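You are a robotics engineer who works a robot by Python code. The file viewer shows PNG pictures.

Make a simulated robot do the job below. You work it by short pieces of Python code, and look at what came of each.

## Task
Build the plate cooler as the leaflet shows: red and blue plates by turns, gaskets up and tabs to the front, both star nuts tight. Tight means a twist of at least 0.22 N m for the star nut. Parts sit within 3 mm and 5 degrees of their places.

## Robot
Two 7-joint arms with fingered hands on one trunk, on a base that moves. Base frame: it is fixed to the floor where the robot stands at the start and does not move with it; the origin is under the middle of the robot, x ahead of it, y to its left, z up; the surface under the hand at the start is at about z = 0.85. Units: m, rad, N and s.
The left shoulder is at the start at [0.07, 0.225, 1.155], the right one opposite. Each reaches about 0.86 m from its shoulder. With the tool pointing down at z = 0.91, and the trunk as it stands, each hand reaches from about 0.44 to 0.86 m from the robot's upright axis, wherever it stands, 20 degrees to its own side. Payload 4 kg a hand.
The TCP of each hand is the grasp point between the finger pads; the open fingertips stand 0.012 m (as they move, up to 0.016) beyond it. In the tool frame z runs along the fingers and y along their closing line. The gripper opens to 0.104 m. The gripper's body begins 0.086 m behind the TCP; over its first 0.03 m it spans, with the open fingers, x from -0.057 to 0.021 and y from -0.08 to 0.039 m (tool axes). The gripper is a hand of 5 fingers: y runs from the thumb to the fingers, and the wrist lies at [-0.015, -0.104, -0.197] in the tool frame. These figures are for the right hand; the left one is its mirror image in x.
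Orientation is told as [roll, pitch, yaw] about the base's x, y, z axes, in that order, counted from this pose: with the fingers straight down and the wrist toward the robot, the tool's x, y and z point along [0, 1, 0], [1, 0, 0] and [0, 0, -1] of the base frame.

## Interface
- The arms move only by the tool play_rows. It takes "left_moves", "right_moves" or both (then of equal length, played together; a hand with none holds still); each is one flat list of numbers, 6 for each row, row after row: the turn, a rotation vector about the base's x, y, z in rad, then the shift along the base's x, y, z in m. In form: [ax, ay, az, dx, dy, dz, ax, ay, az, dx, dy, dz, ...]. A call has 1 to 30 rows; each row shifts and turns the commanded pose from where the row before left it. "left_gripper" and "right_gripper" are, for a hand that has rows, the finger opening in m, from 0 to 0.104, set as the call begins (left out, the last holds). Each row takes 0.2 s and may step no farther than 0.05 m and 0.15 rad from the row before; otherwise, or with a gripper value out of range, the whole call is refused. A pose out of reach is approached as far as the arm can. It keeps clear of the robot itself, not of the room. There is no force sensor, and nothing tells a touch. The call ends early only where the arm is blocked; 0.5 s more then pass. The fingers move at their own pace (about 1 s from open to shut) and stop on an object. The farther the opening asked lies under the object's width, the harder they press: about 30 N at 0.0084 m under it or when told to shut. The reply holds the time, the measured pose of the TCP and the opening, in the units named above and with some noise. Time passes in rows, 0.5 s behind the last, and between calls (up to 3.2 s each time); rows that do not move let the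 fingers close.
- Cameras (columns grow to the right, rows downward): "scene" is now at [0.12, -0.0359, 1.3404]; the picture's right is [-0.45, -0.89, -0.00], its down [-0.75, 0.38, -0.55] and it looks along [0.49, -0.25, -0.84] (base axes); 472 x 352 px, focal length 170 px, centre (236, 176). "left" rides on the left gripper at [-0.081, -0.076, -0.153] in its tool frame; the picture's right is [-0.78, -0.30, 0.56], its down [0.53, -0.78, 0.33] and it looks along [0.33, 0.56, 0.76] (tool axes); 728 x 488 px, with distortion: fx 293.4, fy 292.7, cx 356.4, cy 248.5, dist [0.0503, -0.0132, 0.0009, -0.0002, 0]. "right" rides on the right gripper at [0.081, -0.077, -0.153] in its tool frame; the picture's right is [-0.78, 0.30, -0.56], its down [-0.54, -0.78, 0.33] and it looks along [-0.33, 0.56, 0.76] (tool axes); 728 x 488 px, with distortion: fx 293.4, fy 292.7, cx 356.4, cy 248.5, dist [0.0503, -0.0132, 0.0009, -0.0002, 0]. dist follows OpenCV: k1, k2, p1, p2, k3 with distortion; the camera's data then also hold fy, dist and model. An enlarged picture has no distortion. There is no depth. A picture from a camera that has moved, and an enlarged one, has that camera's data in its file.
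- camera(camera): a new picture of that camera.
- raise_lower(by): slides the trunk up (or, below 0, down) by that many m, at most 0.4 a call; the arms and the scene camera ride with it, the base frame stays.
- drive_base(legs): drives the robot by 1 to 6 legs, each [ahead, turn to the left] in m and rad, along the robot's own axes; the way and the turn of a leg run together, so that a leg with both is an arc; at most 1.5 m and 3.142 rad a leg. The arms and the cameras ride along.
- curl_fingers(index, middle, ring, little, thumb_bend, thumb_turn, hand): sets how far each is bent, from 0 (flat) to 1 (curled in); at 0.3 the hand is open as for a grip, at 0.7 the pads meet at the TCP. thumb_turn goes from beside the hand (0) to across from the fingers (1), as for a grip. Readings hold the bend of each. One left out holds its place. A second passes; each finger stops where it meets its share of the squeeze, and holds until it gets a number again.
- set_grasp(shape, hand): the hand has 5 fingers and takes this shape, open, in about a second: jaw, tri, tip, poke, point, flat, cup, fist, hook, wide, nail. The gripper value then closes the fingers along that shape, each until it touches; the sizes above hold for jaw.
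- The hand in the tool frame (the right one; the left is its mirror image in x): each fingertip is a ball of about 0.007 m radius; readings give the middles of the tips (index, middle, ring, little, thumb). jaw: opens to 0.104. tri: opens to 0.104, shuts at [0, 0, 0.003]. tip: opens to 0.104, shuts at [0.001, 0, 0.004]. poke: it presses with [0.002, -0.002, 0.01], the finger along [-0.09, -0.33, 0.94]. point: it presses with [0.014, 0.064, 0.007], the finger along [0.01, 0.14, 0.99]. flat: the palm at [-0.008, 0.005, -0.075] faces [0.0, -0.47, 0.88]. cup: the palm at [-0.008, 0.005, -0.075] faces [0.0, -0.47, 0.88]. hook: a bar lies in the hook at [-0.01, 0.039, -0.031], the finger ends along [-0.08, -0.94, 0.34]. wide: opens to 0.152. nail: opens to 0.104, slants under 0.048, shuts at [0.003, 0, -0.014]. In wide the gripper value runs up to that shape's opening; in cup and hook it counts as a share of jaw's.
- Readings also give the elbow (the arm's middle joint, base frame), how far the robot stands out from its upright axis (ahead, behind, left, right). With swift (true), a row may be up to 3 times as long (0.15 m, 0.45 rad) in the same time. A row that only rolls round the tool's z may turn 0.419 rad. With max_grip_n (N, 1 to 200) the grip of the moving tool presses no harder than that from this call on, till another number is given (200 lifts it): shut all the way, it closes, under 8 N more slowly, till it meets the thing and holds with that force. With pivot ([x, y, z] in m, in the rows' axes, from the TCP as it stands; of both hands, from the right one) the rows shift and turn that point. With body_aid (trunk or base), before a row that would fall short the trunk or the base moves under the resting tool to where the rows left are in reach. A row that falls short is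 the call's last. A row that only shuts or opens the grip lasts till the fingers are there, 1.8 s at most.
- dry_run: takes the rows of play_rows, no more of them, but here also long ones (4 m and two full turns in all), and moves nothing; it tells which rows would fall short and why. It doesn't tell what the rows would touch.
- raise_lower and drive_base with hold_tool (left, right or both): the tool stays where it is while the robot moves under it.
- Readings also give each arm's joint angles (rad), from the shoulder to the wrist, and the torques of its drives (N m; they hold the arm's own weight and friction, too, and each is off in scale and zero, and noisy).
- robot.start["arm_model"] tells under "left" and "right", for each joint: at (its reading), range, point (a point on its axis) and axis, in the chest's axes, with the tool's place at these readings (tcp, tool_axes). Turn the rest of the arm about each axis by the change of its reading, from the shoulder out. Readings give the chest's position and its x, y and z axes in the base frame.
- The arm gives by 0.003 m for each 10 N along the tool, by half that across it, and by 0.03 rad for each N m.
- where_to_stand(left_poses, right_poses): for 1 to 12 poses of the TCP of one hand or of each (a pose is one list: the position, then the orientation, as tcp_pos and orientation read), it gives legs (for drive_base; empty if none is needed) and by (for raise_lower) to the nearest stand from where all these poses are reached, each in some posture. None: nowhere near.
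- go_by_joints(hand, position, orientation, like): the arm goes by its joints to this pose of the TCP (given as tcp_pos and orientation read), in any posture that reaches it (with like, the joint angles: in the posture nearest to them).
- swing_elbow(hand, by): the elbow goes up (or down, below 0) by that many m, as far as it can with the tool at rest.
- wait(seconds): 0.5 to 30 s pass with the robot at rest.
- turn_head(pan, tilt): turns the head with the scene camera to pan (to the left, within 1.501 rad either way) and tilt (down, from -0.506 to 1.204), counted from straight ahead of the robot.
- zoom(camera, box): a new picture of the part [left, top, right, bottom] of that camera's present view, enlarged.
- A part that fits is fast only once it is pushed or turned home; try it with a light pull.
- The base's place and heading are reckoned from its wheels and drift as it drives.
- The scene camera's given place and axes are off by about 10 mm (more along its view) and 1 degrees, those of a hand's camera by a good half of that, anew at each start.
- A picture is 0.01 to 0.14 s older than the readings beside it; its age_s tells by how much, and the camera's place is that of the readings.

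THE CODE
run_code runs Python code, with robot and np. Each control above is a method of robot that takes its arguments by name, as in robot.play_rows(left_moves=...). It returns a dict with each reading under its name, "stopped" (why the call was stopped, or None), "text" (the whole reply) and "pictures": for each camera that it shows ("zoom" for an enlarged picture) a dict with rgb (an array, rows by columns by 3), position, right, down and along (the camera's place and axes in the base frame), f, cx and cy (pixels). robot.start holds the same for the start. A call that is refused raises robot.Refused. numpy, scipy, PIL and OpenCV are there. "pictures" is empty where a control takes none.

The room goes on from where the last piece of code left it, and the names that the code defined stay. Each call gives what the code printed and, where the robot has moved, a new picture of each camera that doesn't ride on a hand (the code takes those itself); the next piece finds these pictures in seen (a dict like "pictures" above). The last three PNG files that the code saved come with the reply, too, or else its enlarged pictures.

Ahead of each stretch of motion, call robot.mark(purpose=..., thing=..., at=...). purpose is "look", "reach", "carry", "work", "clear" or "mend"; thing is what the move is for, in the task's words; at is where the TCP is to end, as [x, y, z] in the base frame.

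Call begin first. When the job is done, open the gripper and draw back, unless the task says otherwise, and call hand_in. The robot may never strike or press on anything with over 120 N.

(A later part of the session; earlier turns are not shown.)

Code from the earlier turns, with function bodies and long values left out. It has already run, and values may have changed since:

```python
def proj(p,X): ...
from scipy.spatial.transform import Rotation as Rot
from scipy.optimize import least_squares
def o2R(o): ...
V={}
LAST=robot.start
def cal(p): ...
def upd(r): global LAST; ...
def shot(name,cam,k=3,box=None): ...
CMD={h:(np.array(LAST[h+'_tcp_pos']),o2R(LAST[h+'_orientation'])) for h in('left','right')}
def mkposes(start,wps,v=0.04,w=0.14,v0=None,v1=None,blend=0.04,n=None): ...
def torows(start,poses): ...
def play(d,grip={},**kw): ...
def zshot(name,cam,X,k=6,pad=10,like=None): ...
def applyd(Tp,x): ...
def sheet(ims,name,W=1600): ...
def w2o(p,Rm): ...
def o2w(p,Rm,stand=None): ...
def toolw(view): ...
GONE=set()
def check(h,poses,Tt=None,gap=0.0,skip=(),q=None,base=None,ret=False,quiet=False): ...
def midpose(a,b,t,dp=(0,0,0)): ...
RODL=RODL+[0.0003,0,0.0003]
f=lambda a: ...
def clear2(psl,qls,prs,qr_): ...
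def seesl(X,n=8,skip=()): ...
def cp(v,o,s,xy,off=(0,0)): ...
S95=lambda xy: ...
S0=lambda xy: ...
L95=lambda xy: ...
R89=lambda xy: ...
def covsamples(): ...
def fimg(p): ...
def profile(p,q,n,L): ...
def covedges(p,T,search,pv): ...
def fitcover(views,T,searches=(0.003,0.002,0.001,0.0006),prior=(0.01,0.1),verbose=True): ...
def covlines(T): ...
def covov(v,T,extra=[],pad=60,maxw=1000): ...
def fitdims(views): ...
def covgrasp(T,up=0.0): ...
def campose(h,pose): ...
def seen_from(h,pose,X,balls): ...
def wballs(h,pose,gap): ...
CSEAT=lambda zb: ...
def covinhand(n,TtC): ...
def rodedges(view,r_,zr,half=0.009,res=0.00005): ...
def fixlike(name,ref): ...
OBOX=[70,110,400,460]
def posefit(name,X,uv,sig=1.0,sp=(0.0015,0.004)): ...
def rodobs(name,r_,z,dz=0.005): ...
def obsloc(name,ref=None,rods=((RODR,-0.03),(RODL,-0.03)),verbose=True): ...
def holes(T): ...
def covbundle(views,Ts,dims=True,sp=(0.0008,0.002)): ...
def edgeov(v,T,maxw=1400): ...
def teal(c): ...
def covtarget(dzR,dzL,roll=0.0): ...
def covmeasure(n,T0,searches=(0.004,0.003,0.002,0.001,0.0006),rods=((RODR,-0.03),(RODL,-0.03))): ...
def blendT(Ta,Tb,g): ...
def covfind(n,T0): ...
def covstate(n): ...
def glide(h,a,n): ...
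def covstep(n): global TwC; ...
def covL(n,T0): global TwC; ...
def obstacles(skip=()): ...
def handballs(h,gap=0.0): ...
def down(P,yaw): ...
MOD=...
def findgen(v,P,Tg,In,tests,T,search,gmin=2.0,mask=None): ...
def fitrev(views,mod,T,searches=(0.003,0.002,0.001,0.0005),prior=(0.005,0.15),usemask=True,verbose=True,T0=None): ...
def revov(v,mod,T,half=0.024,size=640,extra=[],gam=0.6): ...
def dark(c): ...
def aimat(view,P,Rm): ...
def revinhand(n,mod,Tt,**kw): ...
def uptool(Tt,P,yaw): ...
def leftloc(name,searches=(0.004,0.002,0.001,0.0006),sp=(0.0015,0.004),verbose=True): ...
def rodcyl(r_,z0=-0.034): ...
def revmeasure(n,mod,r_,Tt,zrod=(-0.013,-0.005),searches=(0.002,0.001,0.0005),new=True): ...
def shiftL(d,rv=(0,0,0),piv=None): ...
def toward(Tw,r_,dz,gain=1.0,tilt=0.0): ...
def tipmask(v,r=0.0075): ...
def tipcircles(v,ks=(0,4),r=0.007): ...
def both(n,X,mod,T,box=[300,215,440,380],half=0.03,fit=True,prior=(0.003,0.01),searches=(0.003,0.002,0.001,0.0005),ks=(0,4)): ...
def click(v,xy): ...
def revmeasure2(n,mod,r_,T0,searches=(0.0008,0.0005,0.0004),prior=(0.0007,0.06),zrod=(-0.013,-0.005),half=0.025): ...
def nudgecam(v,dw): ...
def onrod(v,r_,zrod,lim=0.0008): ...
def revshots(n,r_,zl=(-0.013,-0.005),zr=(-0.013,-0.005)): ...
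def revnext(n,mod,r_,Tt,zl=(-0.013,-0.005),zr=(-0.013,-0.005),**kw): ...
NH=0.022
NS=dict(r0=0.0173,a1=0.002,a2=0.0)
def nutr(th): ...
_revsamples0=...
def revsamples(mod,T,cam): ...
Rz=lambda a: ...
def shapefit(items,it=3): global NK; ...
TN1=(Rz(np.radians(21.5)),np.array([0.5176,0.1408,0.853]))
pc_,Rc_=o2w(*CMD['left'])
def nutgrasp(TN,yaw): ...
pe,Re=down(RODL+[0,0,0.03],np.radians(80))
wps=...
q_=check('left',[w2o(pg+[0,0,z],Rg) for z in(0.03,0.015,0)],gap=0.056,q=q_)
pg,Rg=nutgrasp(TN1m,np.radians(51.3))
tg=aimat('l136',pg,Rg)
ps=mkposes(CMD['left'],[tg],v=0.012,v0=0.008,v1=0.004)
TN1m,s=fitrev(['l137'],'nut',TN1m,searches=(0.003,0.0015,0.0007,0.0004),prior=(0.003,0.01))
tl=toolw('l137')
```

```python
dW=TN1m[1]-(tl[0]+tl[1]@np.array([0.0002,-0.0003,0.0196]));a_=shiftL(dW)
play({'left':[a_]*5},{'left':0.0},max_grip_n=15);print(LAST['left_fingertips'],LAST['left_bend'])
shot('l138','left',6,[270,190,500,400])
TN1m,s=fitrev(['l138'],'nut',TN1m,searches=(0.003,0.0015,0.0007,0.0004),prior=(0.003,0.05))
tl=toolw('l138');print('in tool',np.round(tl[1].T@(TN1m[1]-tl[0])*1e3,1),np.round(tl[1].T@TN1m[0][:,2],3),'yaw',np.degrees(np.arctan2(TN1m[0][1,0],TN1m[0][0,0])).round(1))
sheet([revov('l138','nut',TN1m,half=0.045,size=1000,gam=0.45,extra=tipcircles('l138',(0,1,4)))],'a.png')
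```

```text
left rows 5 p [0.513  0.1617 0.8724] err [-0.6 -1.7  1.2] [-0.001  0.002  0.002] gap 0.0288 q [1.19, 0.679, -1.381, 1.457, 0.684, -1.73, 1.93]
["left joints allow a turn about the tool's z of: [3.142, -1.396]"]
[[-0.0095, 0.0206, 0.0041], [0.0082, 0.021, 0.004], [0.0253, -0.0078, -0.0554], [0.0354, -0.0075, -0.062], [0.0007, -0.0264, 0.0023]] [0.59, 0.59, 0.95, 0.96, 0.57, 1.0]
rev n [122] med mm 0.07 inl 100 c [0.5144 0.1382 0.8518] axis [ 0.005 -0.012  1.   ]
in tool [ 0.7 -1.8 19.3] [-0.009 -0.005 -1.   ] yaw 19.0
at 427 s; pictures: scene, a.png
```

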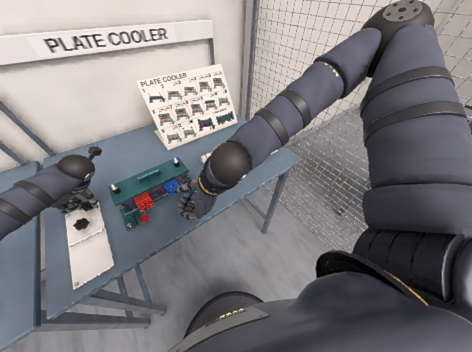

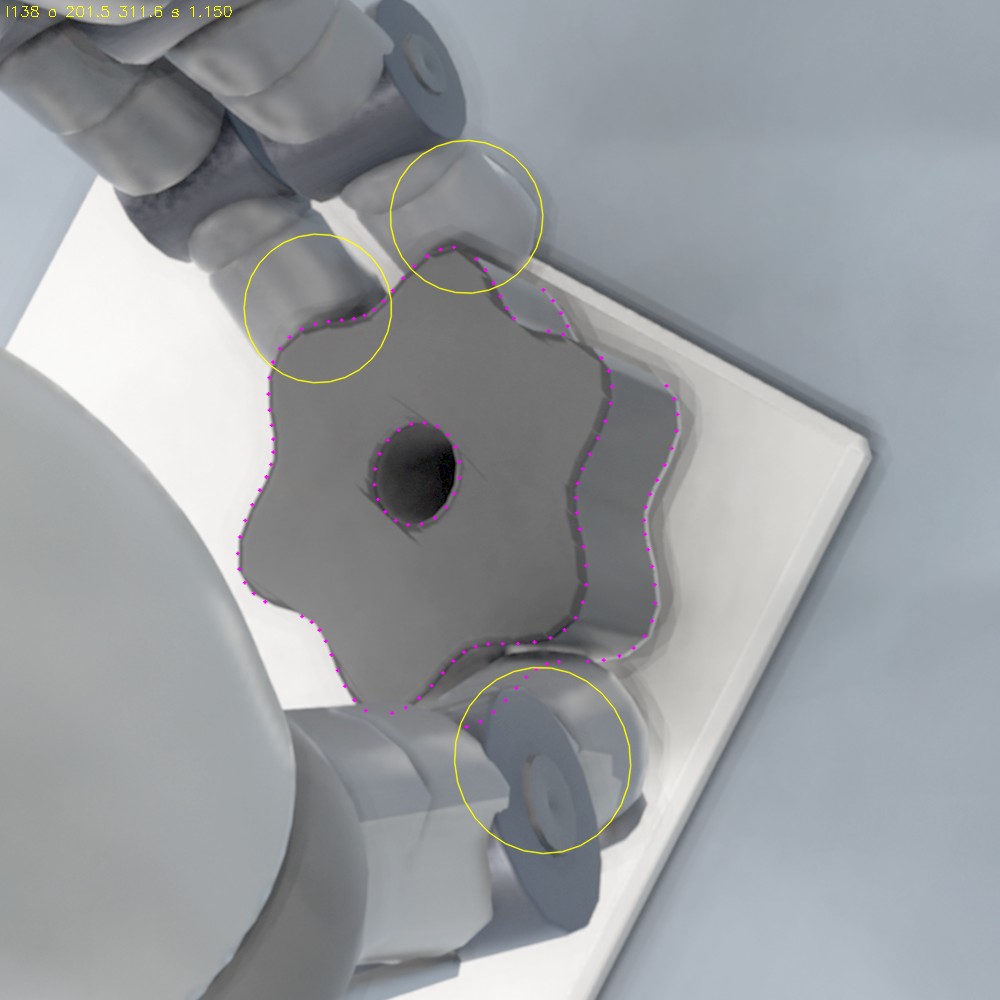

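```python
TtN=(tl[1].T@TN1m[0],tl[1].T@(TN1m[1]-tl[0]));GONE.add('nut1')
pc_,Rc_=o2w(*CMD['left']);pe,Re=uptool(TtN,RODL+[0,0,0.008],np.radians(70))
wps=[w2o(pc_+[0,0,0.10],Rc_),w2o(np.array([0.46,0.085,1.065]),midpose((pc_,Rc_),(pe,Re),0.6)[1]),w2o(pe+[0,0,0.028],Re),w2o(pe,Re)]
ps=mkposes(CMD['left'],wps,v=0.035,v0=0.01,v1=0.005,blend=0.03);check('left',ps,gap=0.03)
print(robot.dry_run(left_moves=torows(CMD['left'],ps).ravel().tolist())['text'])
robot.mark(purpose='carry',thing='star nut 1',at=[float(x) for x in w2o(pe-[0,0,0.01],Re)[0]])
play({'left':ps})
def nutshots(n,r_,zl=(-0.011,-0.003),zr=(-0.011,-0.003),loc=True):
    a,b='l%s'%n,'r%s'%n
    shot(a+'w','left',3,[250,60,728,488]);shot(a,'left',6,[270,200,500,400])
    if loc:leftloc(a+'w',verbose=True);V[a]['d']=V[a+'w']['d'].copy()
    shot(b+'w','right',3,OBOX);obsloc(b+'w',rods=(),verbose=False);zshot(b,'right',np.array([r_+[0,0,0.045],r_-[0,0,0.03]]),6,pad=35);fixlike(b,b+'w')
    if zl:onrod(a,r_,zl)
    if zr:onrod(b,r_,zr)
nutshots(139,RODL,zl=None)
tl=toolw('l139');T_=(tl[1]@TtN[0],tl[0]+tl[1]@TtN[1])
sheet([revov(v,'nut',T_,half=0.04,size=940,gam=0.45,extra=rodcyl(RODL,-0.014)) for v in('l139','r139')],'a.png',1900)
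```

```text
rows 13 near: [('hand', 'rodL', 19, 12), ('hand', 'trayp', 22, 0), ('hand', 'table', 24, 0), ('hand', 'sl1', 32, 12), ('hand', 'nut2', 35, 0), ('hand', 'cov', 39, 0), ('hand', 'handle', 46, 12)]
  ik err max 0.0000 margin 0.06 q end [ 2.04  0.33 -2.1   1.62  1.7  -1.77  2.63]
every row is in reach
left fingertips at the last pose, as now bent (base frame): [[0.416, 0.063, 1.032], [0.4, 0.068, 1.031], [0.375, 0.047, 1.09], [0.364, 0.05, 1.097], [0.393, 0.021, 1.033]]
left rows 13 p [0.4021 0.0441 1.036 ] err [ 1.1 -1.4  0.9] [-0.     0.002  0.001] gap 0.0272 q [1.96, 0.372, -1.983, 1.62, 1.621, -1.869, 2.635]
["left joints allow a turn about the tool's z of: [5.236, -0.524]"]
l139w on cover: n 85 med mm 0.02 d [-0.8 -0.7  1.8 -0.2  1.3  0.8]
at 430 s; pictures: scene, a.png
```

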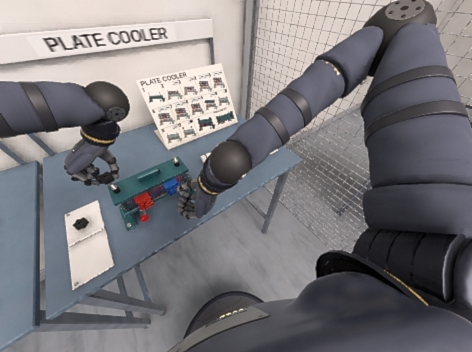

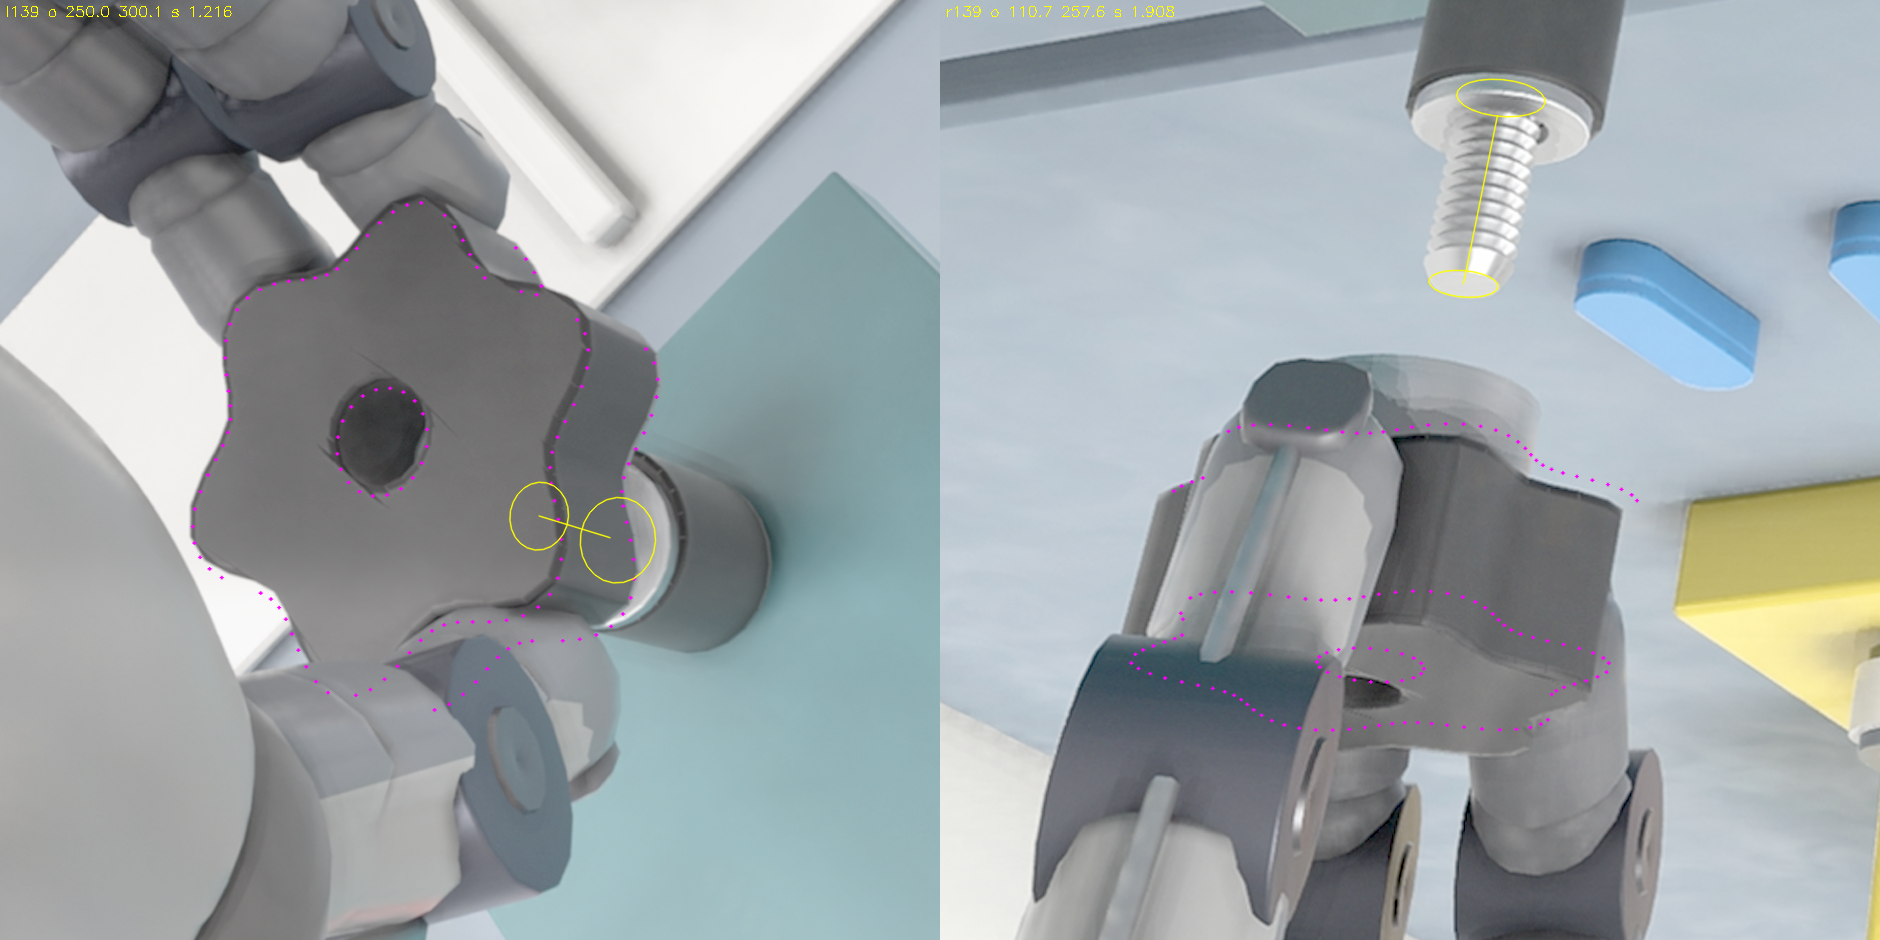

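```python
def tipmask(v,r=0.0078):
    st=V[v]['st'];F=np.array(st['left_fingertips']);p,Rm=toolw(v) if V[v]['cam']=='left' else o2w(np.array(st['left_tcp_pos']),o2R(st['left_orientation']));B=[]
    for k in((0,4) if st['left_shape'] in('nail','tip') else (0,1,4)):
        d=np.array([0,0.45 if k<4 else -0.45,-0.9])
        for s in(0,0.006,0.012,0.018,0.025,0.032):B.append(list(p+Rm@(F[k]+d*s))+[r+(0.0015 if k==4 else 0)+(0.002 if s>0.015 else 0)])
    return np.array(B)
def multifit(views,T0,steps=(0,0.001,-0.001,0.002,-0.002,0.003),prior=(0.001,0.03),searches=(0.0012,0.0007,0.0004)):
    ray_=T0[1]-cal(V[views[0]])['position'];ray_/=np.linalg.norm(ray_);best_=None
    for s_ in steps:
        T_,s=fitrev(views,'nut',(T0[0],T0[1]-ray_*s_),searches,prior=prior,verbose=False)
        if best_ is None or s>best_[1]:best_=(T_,s)
    return fitrev(views,'nut',best_[0],(0.0005,0.0004),prior=(0.002,0.06))[0]
Ta,s=fitrev(['l139'],'nut',T_,(0.002,0.001,0.0005),prior=(0.002,0.05))
TwN=multifit(['l139','r139'],Ta)
print('bottom-tip',np.round((TwN[1]-RODL)*1e3,2),'tilt',np.round(np.degrees(TwN[0][:2,2]),1))
def hubl(T,r=0.009,z=0.0):
    t=np.linspace(0,2*np.pi,40);return [np.c_[r*np.cos(t),r*np.sin(t),0*t+z]@T[0].T+T[1]]
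sheet([revov(v,'nut',TwN,half=0.035,size=940,gam=0.45,extra=rodcyl(RODL,-0.014)+hubl(TwN)) for v in('l139','r139')],'a.png',1900)
```

```text
rev n [103] med mm 0.11 inl 77 c [0.4026 0.0247 1.016 ] axis [0.015 0.053 0.999]
rev n [100, 40] med mm 0.10 inl 100 c [0.4027 0.0254 1.0157] axis [0.006 0.02  1.   ]
bottom-tip [ 2.84 -0.35  7.93] tilt [0.3 1.1]
at 430 s; pictures: a.png
```

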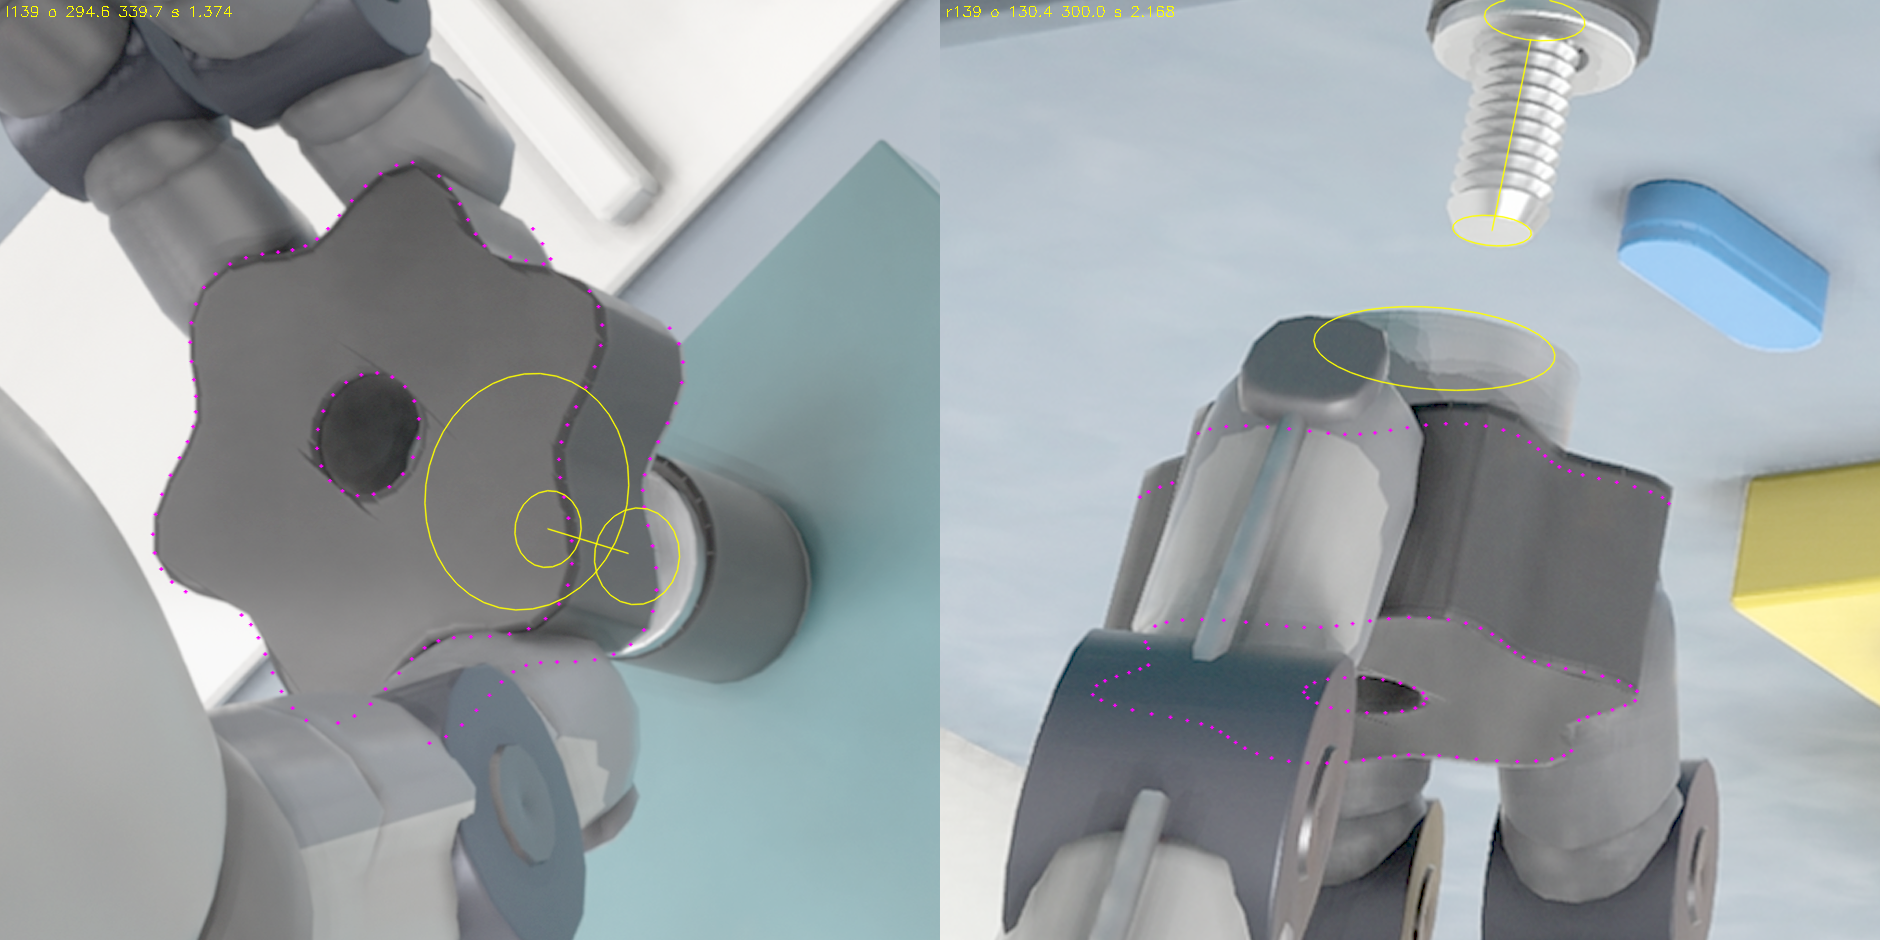

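```python
NK=0.013;NB=0.0006;HUB=dict(r=0.0108,z=0.0003,b=0.0005);NS.update(r0=0.0178,a1=0.00205,a2=0)
def revsamples(mod,T,cam):
    if not mod.get('star'):return _revsamples0(mod,T,cam)
    Rm,t=T;o=Rm.T@(cam-t);th=np.radians(np.arange(0,360,4.));xy=lambda a:np.c_[nutr(a)*np.cos(a),nutr(a)*np.sin(a)]
    P=xy(th);Tg=xy(th+1e-4)-P;Tg/=np.linalg.norm(Tg,axis=1)[:,None];In=np.c_[-Tg[:,1],Tg[:,0]];S=[];tn=(o[2]-NH)/np.hypot(o[0],o[1])
    def free(p_,z):
        d=o-np.r_[p_,z];d/=np.hypot(d[0],d[1]);ss=np.r_[p_,z]+d*np.arange(1,45)[:,None]*0.001
        return not((np.hypot(ss[:,0],ss[:,1])<nutr(np.arctan2(ss[:,1],ss[:,0]))+0.0002)&(ss[:,2]>NH-NK-0.0004)&(ss[:,2]<NH)).any()
    for p_,tg,i_ in zip(P,Tg,In):
        d=o[:2]-p_;d/=np.linalg.norm(d);face=-(i_@d);steep=tn*1>abs(face)
        if face<0.05:S.append((([*p_,NH-NB] if steep else [*(p_+i_*NB),NH]),[*tg,0],[*i_,0],None))
        elif face>0.25 and tn<0.7:S.append(([*(p_+i_*NB/2),NH-NB/2],[*tg,0],[*i_,0],None))
        if face>0.2 and free(p_-i_*0.0003,NH-NK):S.append((([*p_,NH-NK+NB] if steep else [*(p_+i_*NB),NH-NK]),[*tg,0],[*i_,0],None))
    az=np.arctan2(o[1],o[0]);r=HUB['r']
    if tn<0.7:
        for a in az+np.linspace(-1.3,1.3,19):
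            c,s=np.cos(a),np.sin(a);rr=r-HUB['b']
            if free(np.array([rr*c,rr*s]),HUB['z']):S.append(([rr*c,rr*s,HUB['z']],[-s,c,0],[-c,-s,0],None))
        for a in(az-np.pi/2,az+np.pi/2):
            c,s=np.cos(a),np.sin(a)
            for z in np.arange(0.0015,0.009,0.0007):
                if free(np.array([r*c,r*s]),z):S.append(([r*c,r*s,z],[0,0,1],[-c,-s,0],None))
    return [np.array([s[i] for s in S],float) for i in range(3)]+[[s[3] for s in S]]
def shapefit2(views,T,it=3):
    global NK
    for k in range(it):
        s=[0.0012,0.0007,0.0005][min(k,2)];E=[]
        for v in views:
            q=cal(V[v]);E.append((q,)+findgen(v,*revsamples(MOD['nut'],T,q['position']),T,s,mask=tipmask(v)))
        def res(x):
            r=[];Rm,t=applyd(T,x[5:11])
            for q,P,uv,n in E:
                th=np.arctan2(P[:,1],P[:,0]);rr=np.hypot(P[:,0],P[:,1]);P2=P.copy();o=rr>0.013;dr=np.where(o,x[0]+x[1]*np.cos(6*th),x[3]);P2[:,:2]*=(1+dr/rr)[:,None];P2[o&(P[:,2]<NH-0.005),2]-=x[2];P2[~o&(P[:,2]<0.0014),2]+=x[4]
                r.append(((proj(q,P2@Rm.T+t)-uv)*n).sum(1)*np.linalg.norm(t-q['position'])/q['f']/0.0001)
            return np.concatenate(r+[x[:5]/0.001])
        o=least_squares(res,np.zeros(11),loss='cauchy',x_scale=1e-3);x=o.x
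        NS['r0']+=x[0];NS['a1']+=x[1];NK+=x[2];HUB['r']+=x[3];HUB['z']+=x[4];T=applyd(T,x[5:11])
        print({k_:round(float(v_)*1e3,2) for k_,v_ in {**NS,**HUB}.items()},round(NK*1e3,2),np.round((T[1]-RODL)*1e3,2),np.round(np.degrees(T[0][:2,2]),1),'med',np.median(np.abs(o.fun))*0.1)
    return T
TwN=shapefit2(['l139','r139'],TwN,5)
sheet([revov(v,'nut',TwN,half=0.035,size=940,gam=0.45,extra=rodcyl(RODL,-0.014)) for v in('l139','r139')],'a.png',1900)
```

```text
{'r0': 17.52, 'a1': 2.05, 'a2': 0.0, 'r': 10.46, 'z': 0.61, 'b': 0.5} 13.19 [2.56 0.19 7.9 ] [0.9 0.4] med 0.07299735603239658
{'r0': 17.51, 'a1': 2.05, 'a2': 0.0, 'r': 10.47, 'z': 0.59, 'b': 0.5} 13.21 [2.55 0.18 7.91] [0.9 0.4] med 0.06702455704330908
{'r0': 17.51, 'a1': 2.05, 'a2': 0.0, 'r': 10.48, 'z': 0.59, 'b': 0.5} 13.2 [2.56 0.17 7.92] [0.8 0.4] med 0.0637060426987806
{'r0': 17.52, 'a1': 2.05, 'a2': 0.0, 'r': 10.47, 'z': 0.59, 'b': 0.5} 13.2 [2.56 0.18 7.91] [0.9 0.4] med 0.062136476247395225
{'r0': 17.51, 'a1': 2.05, 'a2': 0.0, 'r': 10.49, 'z': 0.59, 'b': 0.5} 13.2 [2.57 0.17 7.92] [0.8 0.4] med 0.06758496721211558
at 430 s; pictures: a.png
```

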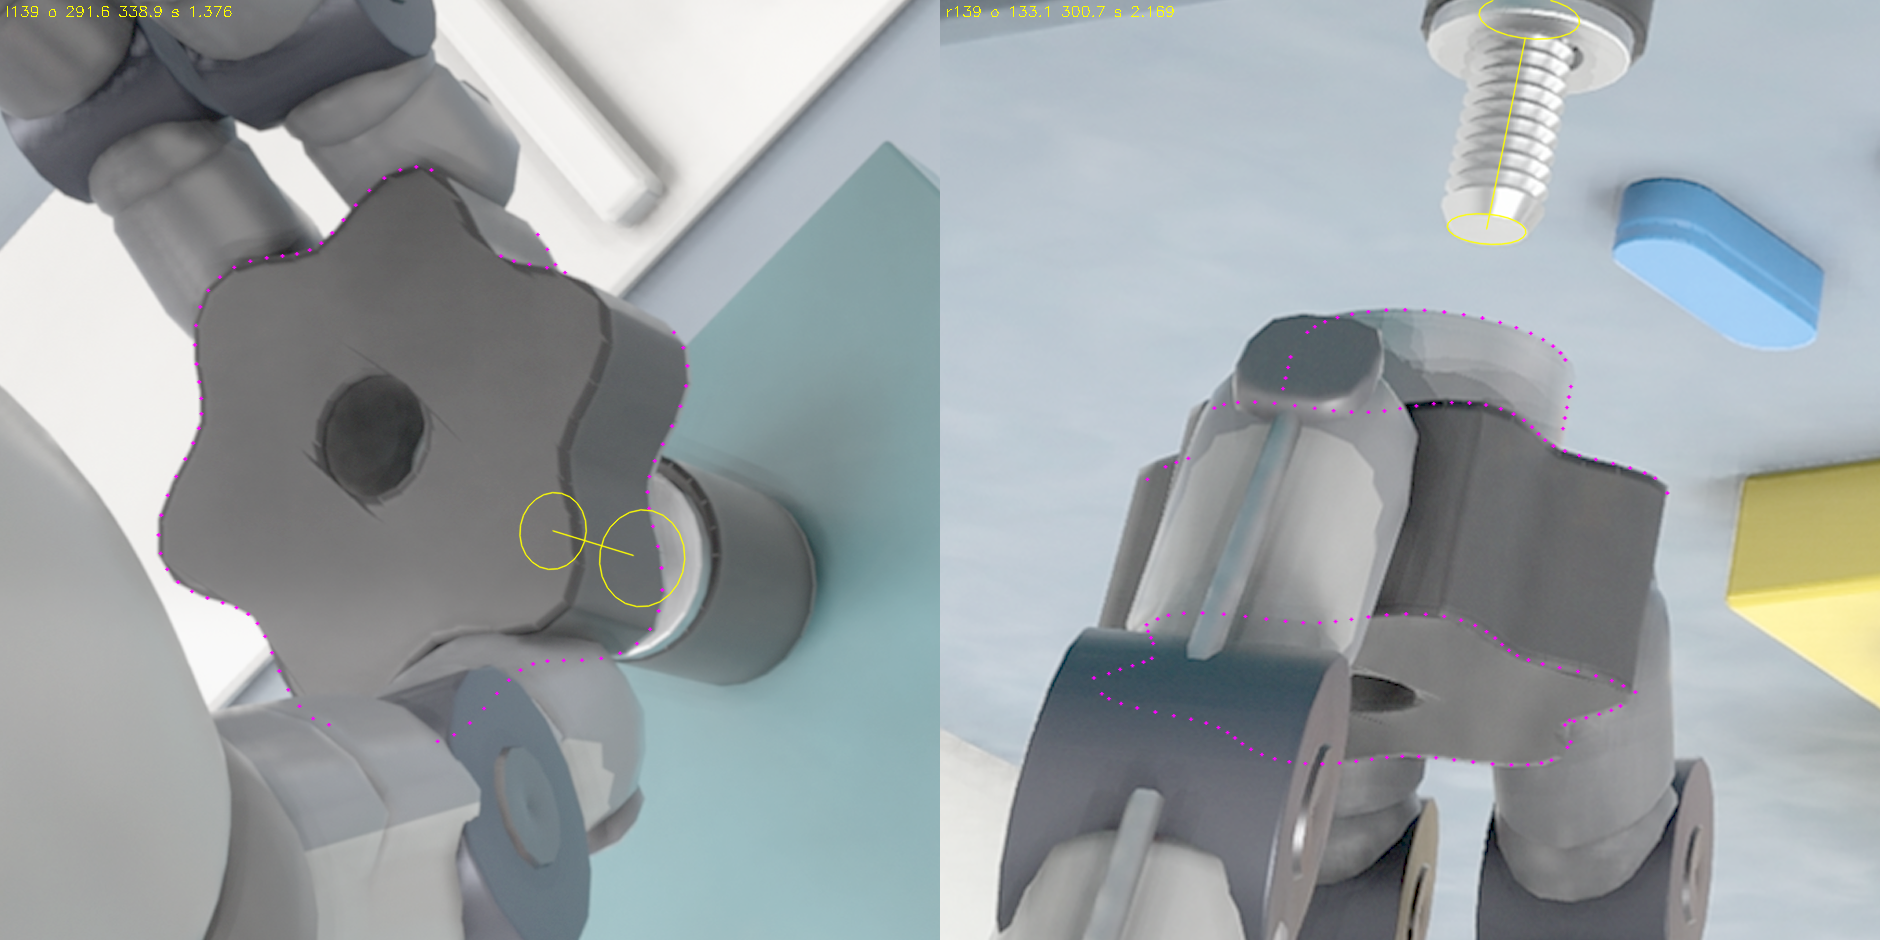

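```python
def nutmeas(n,rod,Tt,zl=None,zr=(-0.011,-0.003),steps=(0,0.001,-0.001),half=0.035,loc=True):
    nutshots(n,rod,zl,zr,loc);a,b='l%s'%n,'r%s'%n;tl=toolw(a);T0=(tl[1]@Tt[0],tl[0]+tl[1]@Tt[1])
    Ta,s=fitrev([a],'nut',T0,(0.002,0.001,0.0005),prior=(0.001,0.03),verbose=False)
    T_=multifit([a,b],Ta,steps);Tt=(tl[1].T@T_[0],tl[1].T@(T_[1]-tl[0]))
    print('hub bottom - tip',np.round((T_[1]-rod+[0,0,HUB['z']])*1e3,2),'tilt',np.round(np.degrees(T_[0][:2,2]),1),'nut yaw %.1f'%np.degrees(np.arctan2(T_[0][1,0],T_[0][0,0])))
    print('in tool',np.round(Tt[1]*1e3,1),np.round(Tt[0][:,2],3),'yaw in tool %.1f'%np.degrees(np.arctan2(Tt[0][1,0],Tt[0][0,0])),'tq',LAST['left_joint torques'])
    sl=(np.eye(3),rod+[0,0,-0.0144]);ex=hubl(sl,0.008,0.0016)+hubl(sl,0.009,-0.02)
    sheet([revov(v,'nut',T_,half=half,size=940,gam=0.45,extra=rodcyl(rod,-0.014)[:1]+ex) for v in(a,b)],'a.png',1900);return Tt,T_
tl=toolw('l139');TtN=(tl[1].T@TwN[0],tl[1].T@(TwN[1]-tl[0]))
glide('left',toward(TwN,RODL,0.001,0.9,0.7),3)
TtN,TwN=nutmeas(140,RODL,TtN,zr=(-0.011,-0.005))
```

```text
left rows 3 p [0.3998 0.0448 1.029 ] err [ 1.3 -0.4  0.8] [ 0.002  0.007 -0.001] gap 0.0275 q [1.986, 0.347, -2.047, 1.634, 1.648, -1.817, 2.658]
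["left joints allow a turn about the tool's z of: [5.411, -0.524]"]
l140w on cover: n 81 med mm 0.02 d [-1.2 -1.1  1.8 -2.   0.4 -1.6]
rev n [64, 70] med mm 0.07 inl 114 c [0.3996 0.0254 1.0088] axis [0.005 0.001 1.   ]
hub bottom - tip [-0.29 -0.39  1.6 ] tilt [0.3 0.1] nut yaw 37.0
in tool [ 0.6 -1.8 17.7] [-0.017  0.006 -1.   ] yaw in tool 123.0 tq [13.88, -0.16, 7.5, -2.3, -0.28, -0.54, 0.01]
at 431 s; pictures: scene, a.png
```

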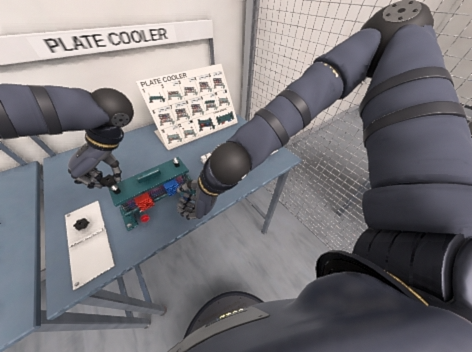

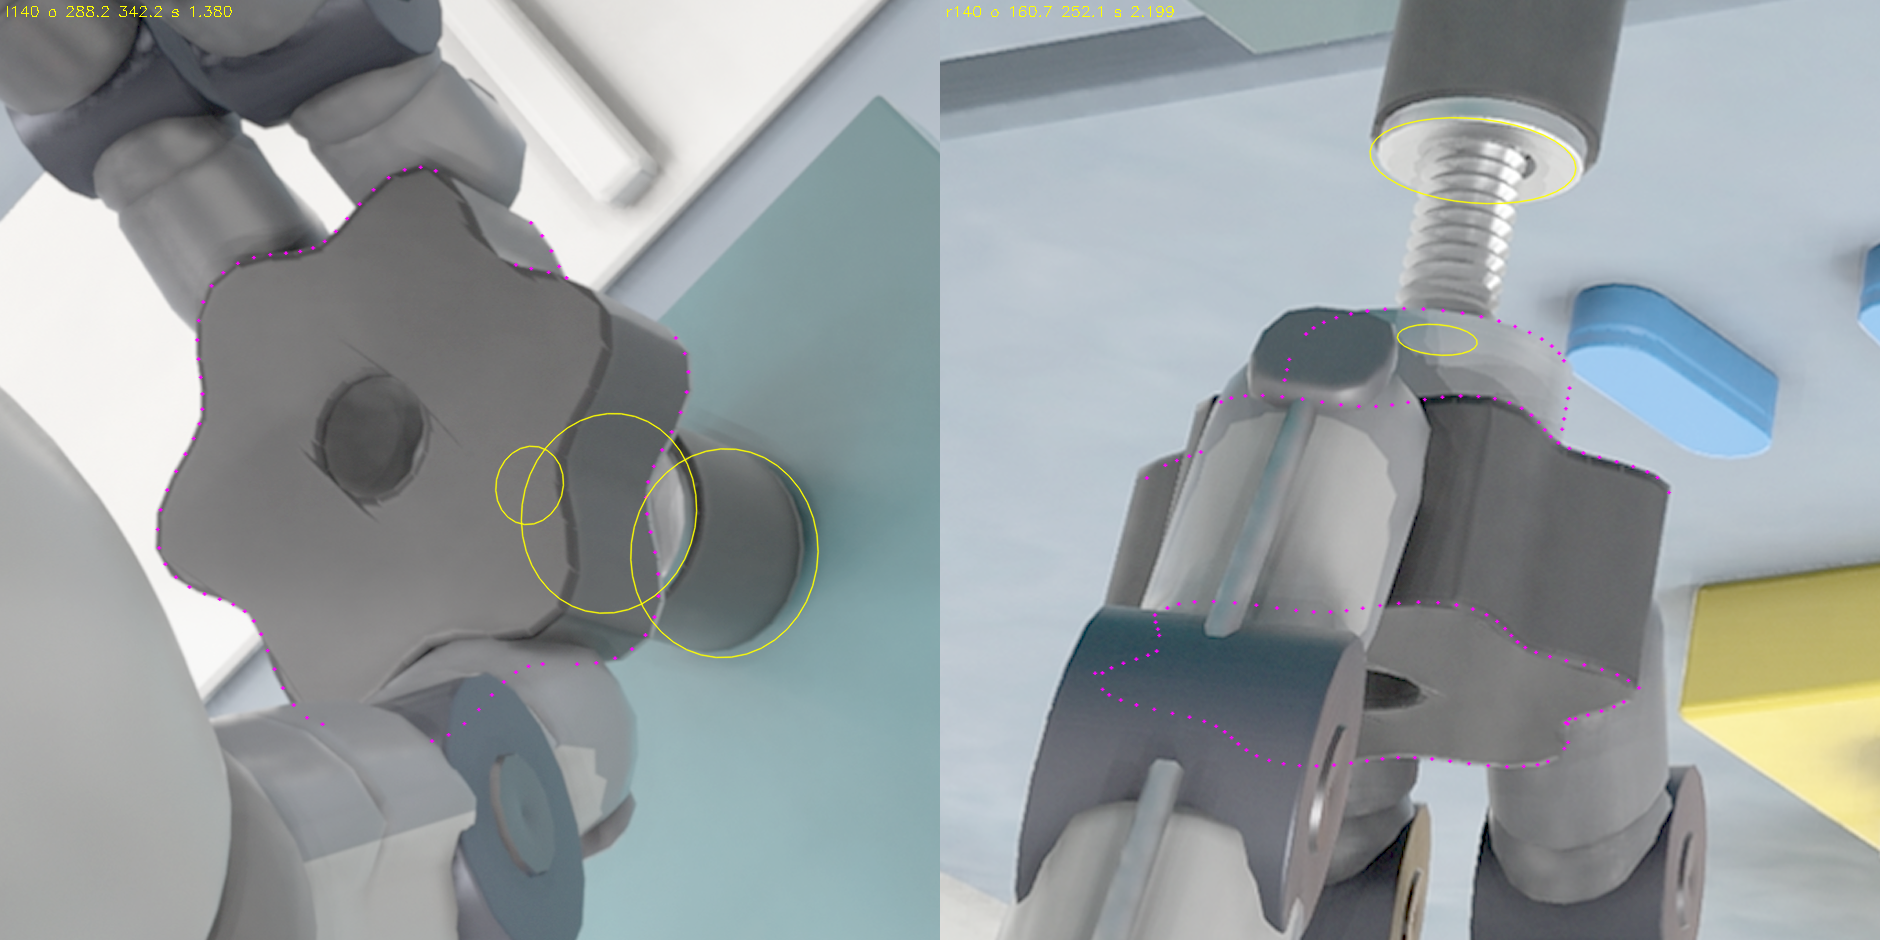

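```python
play({'left':[toward(TwN,RODL,dz-HUB['z'],0.8) for dz in(0.0,-0.002,-0.004)]})
TtN,TwN=nutmeas(141,RODL,TtN,zr=(-0.012,-0.008))
```

```text
left rows 3 p [0.3977 0.0444 1.0223] err [-1.  -1.1 -0.3] [ 0.002  0.005 -0.001] gap 0.0275 q [1.977, 0.351, -2.051, 1.639, 1.641, -1.81, 2.665]
["left joints allow a turn about the tool's z of: [5.411, -0.524]"]
l141w on cover: n 73 med mm 0.02 d [-2.1 -2.2  3.6  0.9  1.1  0.6]
rev n [66, 49] med mm 0.10 inl 77 c [0.3983 0.0291 1.0033] axis [ 0.039 -0.011  0.999]
hub bottom - tip [-1.63  3.3  -3.91] tilt [ 2.3 -0.6] nut yaw 37.7
in tool [ 1.6 -1.6 18.5] [-0.052  0.007 -0.999] yaw in tool 122.3 tq [13.56, -0.21, 7.03, -2.67, -0.39, -0.44, -0.05]
at 432 s; pictures: scene, a.png
```

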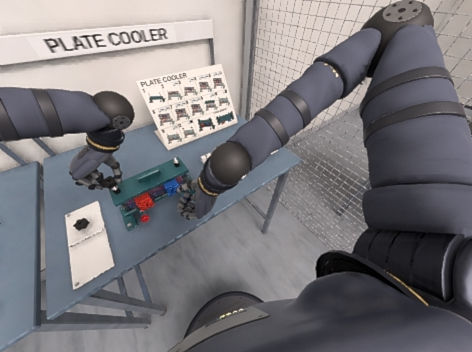

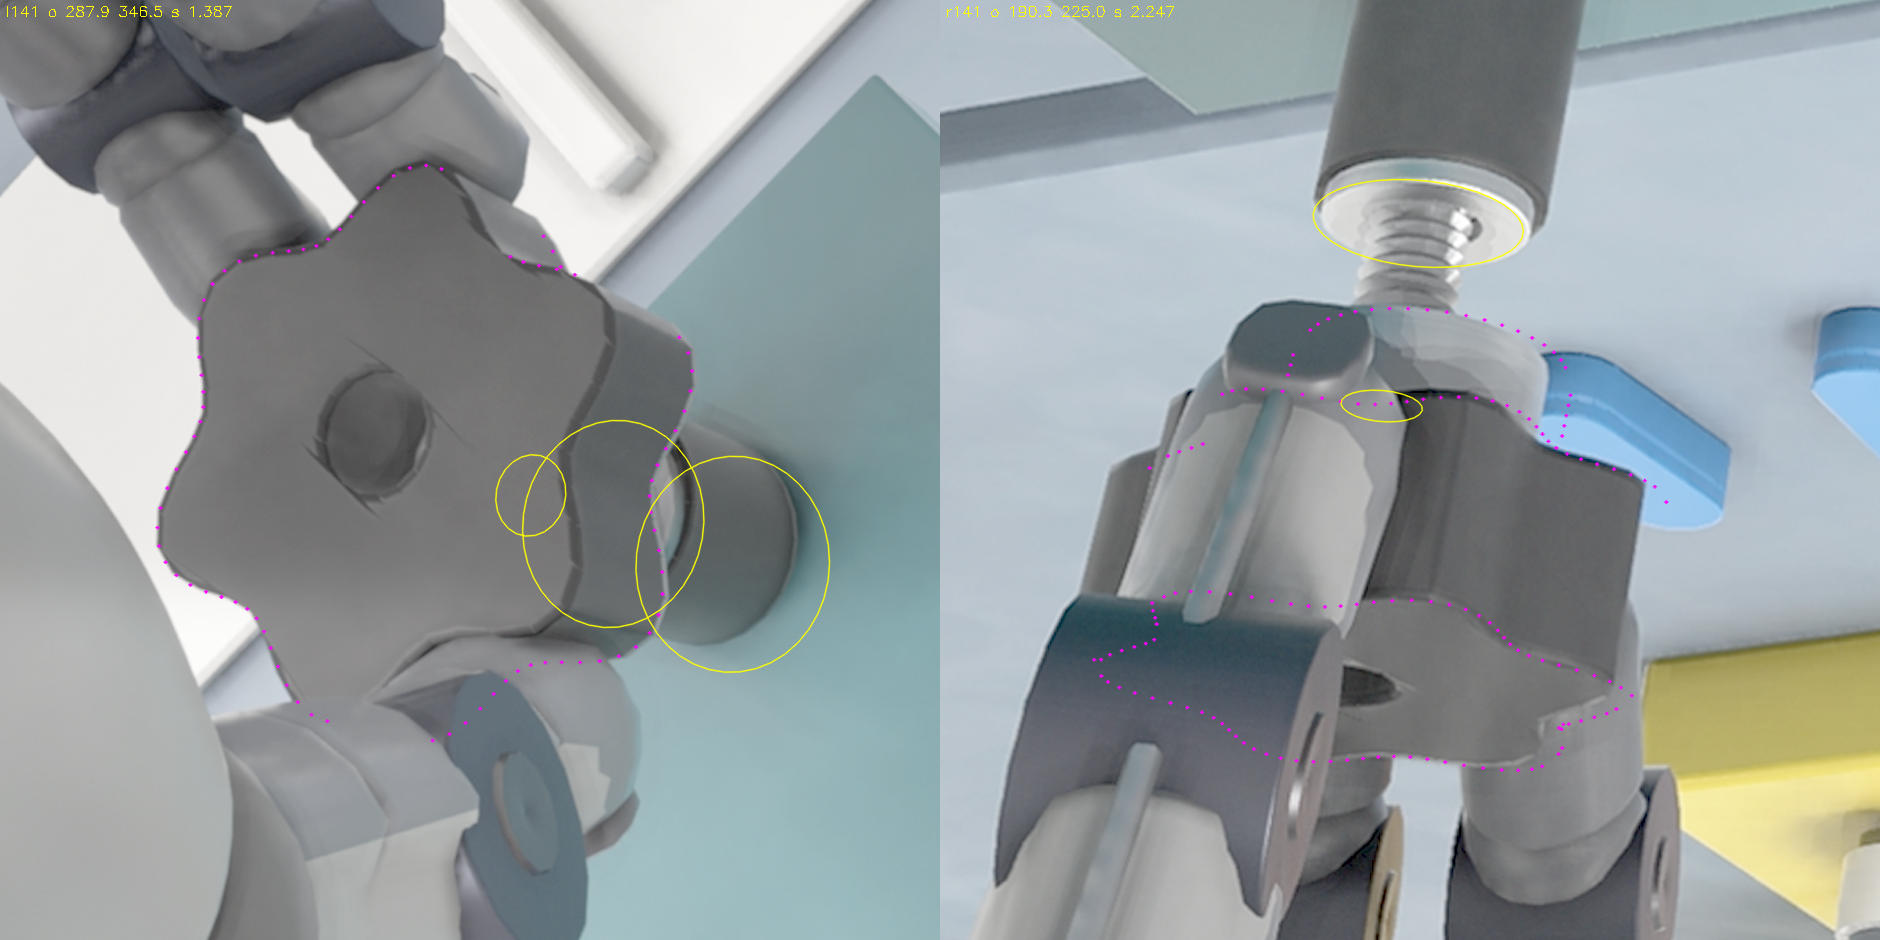

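```python
def nutside(b,rod,z0,yaw,zs=(0,),yaws=(0,)):
    best_=None
    for dz in zs:
        for dy in yaws:
            T_,s=fitrev([b],'nut',(Rz(yaw+dy),rod+[0,0,z0+dz-HUB['z']]),(0.0015,0.0008,0.0005,0.0004),prior=(0.0007,0.03),verbose=False)
            if best_ is None or s>best_[1]:best_=(T_,s)
    T_=best_[0];print(b,'inl',best_[1],'hub bottom - tip',np.round((T_[1]-rod+[0,0,HUB['z']])*1e3,2),'tilt',np.round(np.degrees(T_[0][:2,2]),1),'nut yaw %.1f'%np.degrees(np.arctan2(T_[0][1,0],T_[0][0,0])));return T_
def nuttool(a,Tt):
    tl=toolw(a);T_,s=fitrev([a],'nut',(tl[1]@Tt[0],tl[0]+tl[1]@Tt[1]),(0.002,0.001,0.0005,0.0004),prior=(0.001,0.04),verbose=False);Tt=(tl[1].T@T_[0],tl[1].T@(T_[1]-tl[0]))
    print(a,'inl',s,'in tool',np.round(Tt[1]*1e3,1),np.round(Tt[0][:,2],3),'yaw in tool %.1f'%np.degrees(np.arctan2(Tt[0][1,0],Tt[0][0,0])),'tq',V[a]['st']['left_joint torques']);return Tt,T_
Tt0=(Rot.from_euler('z',123,degrees=True).as_matrix()@np.diag([1,-1,-1.]),np.array([0.0006,-0.0018,0.0177]))
for n in(139,140,141):TtN,Tl=nuttool('l%d'%n,Tt0)
nutside('r140',RODL,0.0016,np.radians(37));Ts_=nutside('r141',RODL,-0.004,np.radians(37),zs=(0,0.001,-0.001))
sheet([revov('l141','nut',Tl,half=0.035,size=940,gam=0.45),revov('r141','nut',Ts_,half=0.035,size=940,gam=0.45,extra=rodcyl(RODL,-0.014)[:1])],'a.png',1900)
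```

```text
l139 inl 63 in tool [ 0.  -1.8 17.4] [-0.022 -0.003 -1.   ] yaw in tool 121.8 tq [13.34, -0.4, 7.31, -1.91, -0.26, -0.46, 0.08]
l140 inl 62 in tool [ 0.4 -1.9 17.2] [-0.018  0.003 -1.   ] yaw in tool 123.2 tq [13.88, -0.16, 7.5, -2.3, -0.28, -0.54, 0.01]
l141 inl 61 in tool [ 0.4 -2.  17.2] [-0.019  0.003 -1.   ] yaw in tool 123.2 tq [13.56, -0.21, 7.03, -2.67, -0.39, -0.44, -0.05]
r140 inl 57 hub bottom - tip [0.32 0.41 1.25] tilt [ 0.3 -0. ] nut yaw 37.4
r141 inl 55 hub bottom - tip [-0.47  1.44 -3.71] tilt [ 0.7 -0.2] nut yaw 37.8
at 432 s; pictures: a.png
```

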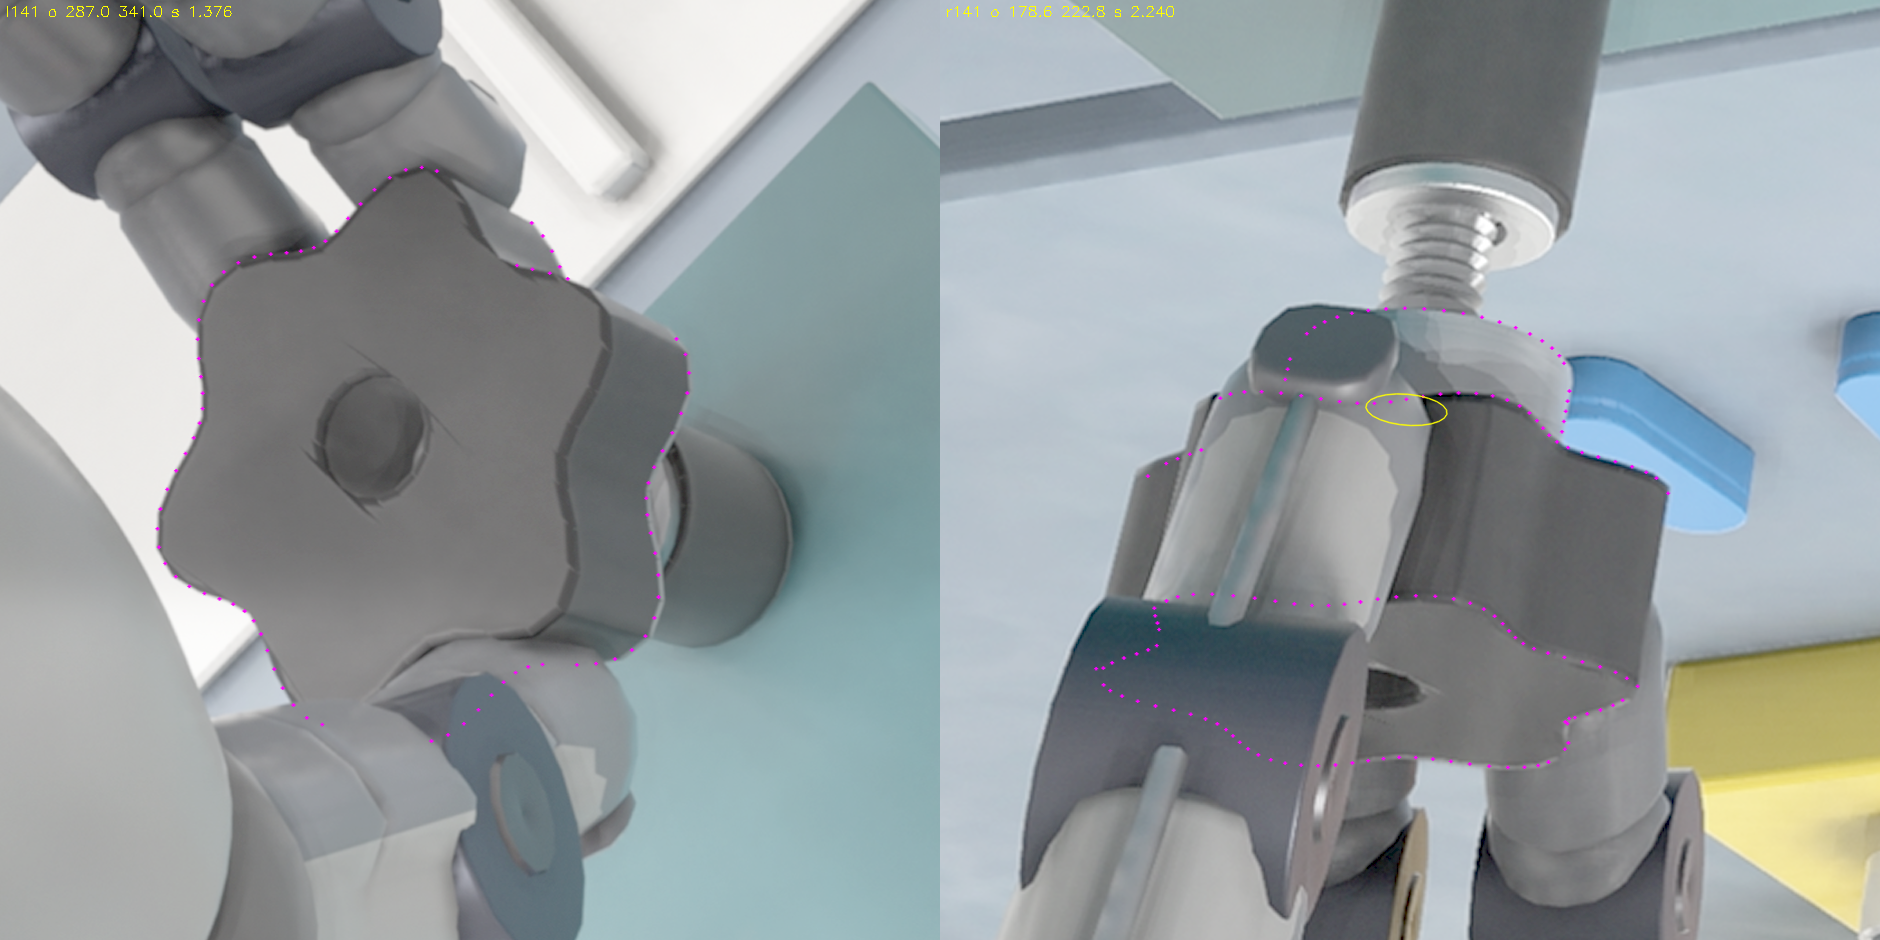

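```python
def nutlook(n,rod,z0,yaw,Tt,zs=(0,0.0012,-0.0012,0.0024,0.0036),yaws=(0,),zr=(-0.012,-0.009),left=True,half=0.035):
    a,b='l%s'%n,'r%s'%n
    if left:shot(a,'left',6,[270,200,500,400]);Tt,Tl=nuttool(a,Tt)
    shot(b+'w','right',3,OBOX);obsloc(b+'w',rods=(),verbose=False);zshot(b,'right',np.array([rod+[0,0,0.04],rod-[0,0,0.035]]),6,pad=35);fixlike(b,b+'w')
    Ts_=nutside(b,rod,z0,yaw,zs,yaws);sl=(np.eye(3),rod+[0,0,-0.0144])
    sheet(([revov(a,'nut',Tl,half=half,size=940,gam=0.45)] if left else [])+[revov(b,'nut',Ts_,half=half,size=940,gam=0.45,extra=hubl(sl,0.008,0.0016))],'a.png',1900);return Tt,Ts_
play({'left':[shiftL([0.0005,-0.0004,dz]) for dz in(-0.001,-0.0025,-0.004)]})
TtN,Ts_=nutlook(142,RODL,-0.0077,np.radians(37.5),TtN)
```

```text
left rows 3 p [0.3988 0.0448 1.0195] err [-0.4 -0.3  0.9] [ 0.002  0.007 -0.001] gap 0.0275 q [1.97, 0.347, -2.053, 1.635, 1.637, -1.806, 2.667]
["left joints allow a turn about the tool's z of: [5.411, -0.524]"]
l142 inl 57 in tool [ 0.2 -2.  17.2] [-0.018  0.001 -1.   ] yaw in tool 122.7 tq [13.28, 0.56, 6.96, -2.28, -0.38, -0.39, 0.0]
r142 inl 58 hub bottom - tip [ 0.21  0.77 -7.32] tilt [ 0.6 -0.4] nut yaw 37.7
at 433 s; pictures: scene, a.png
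```

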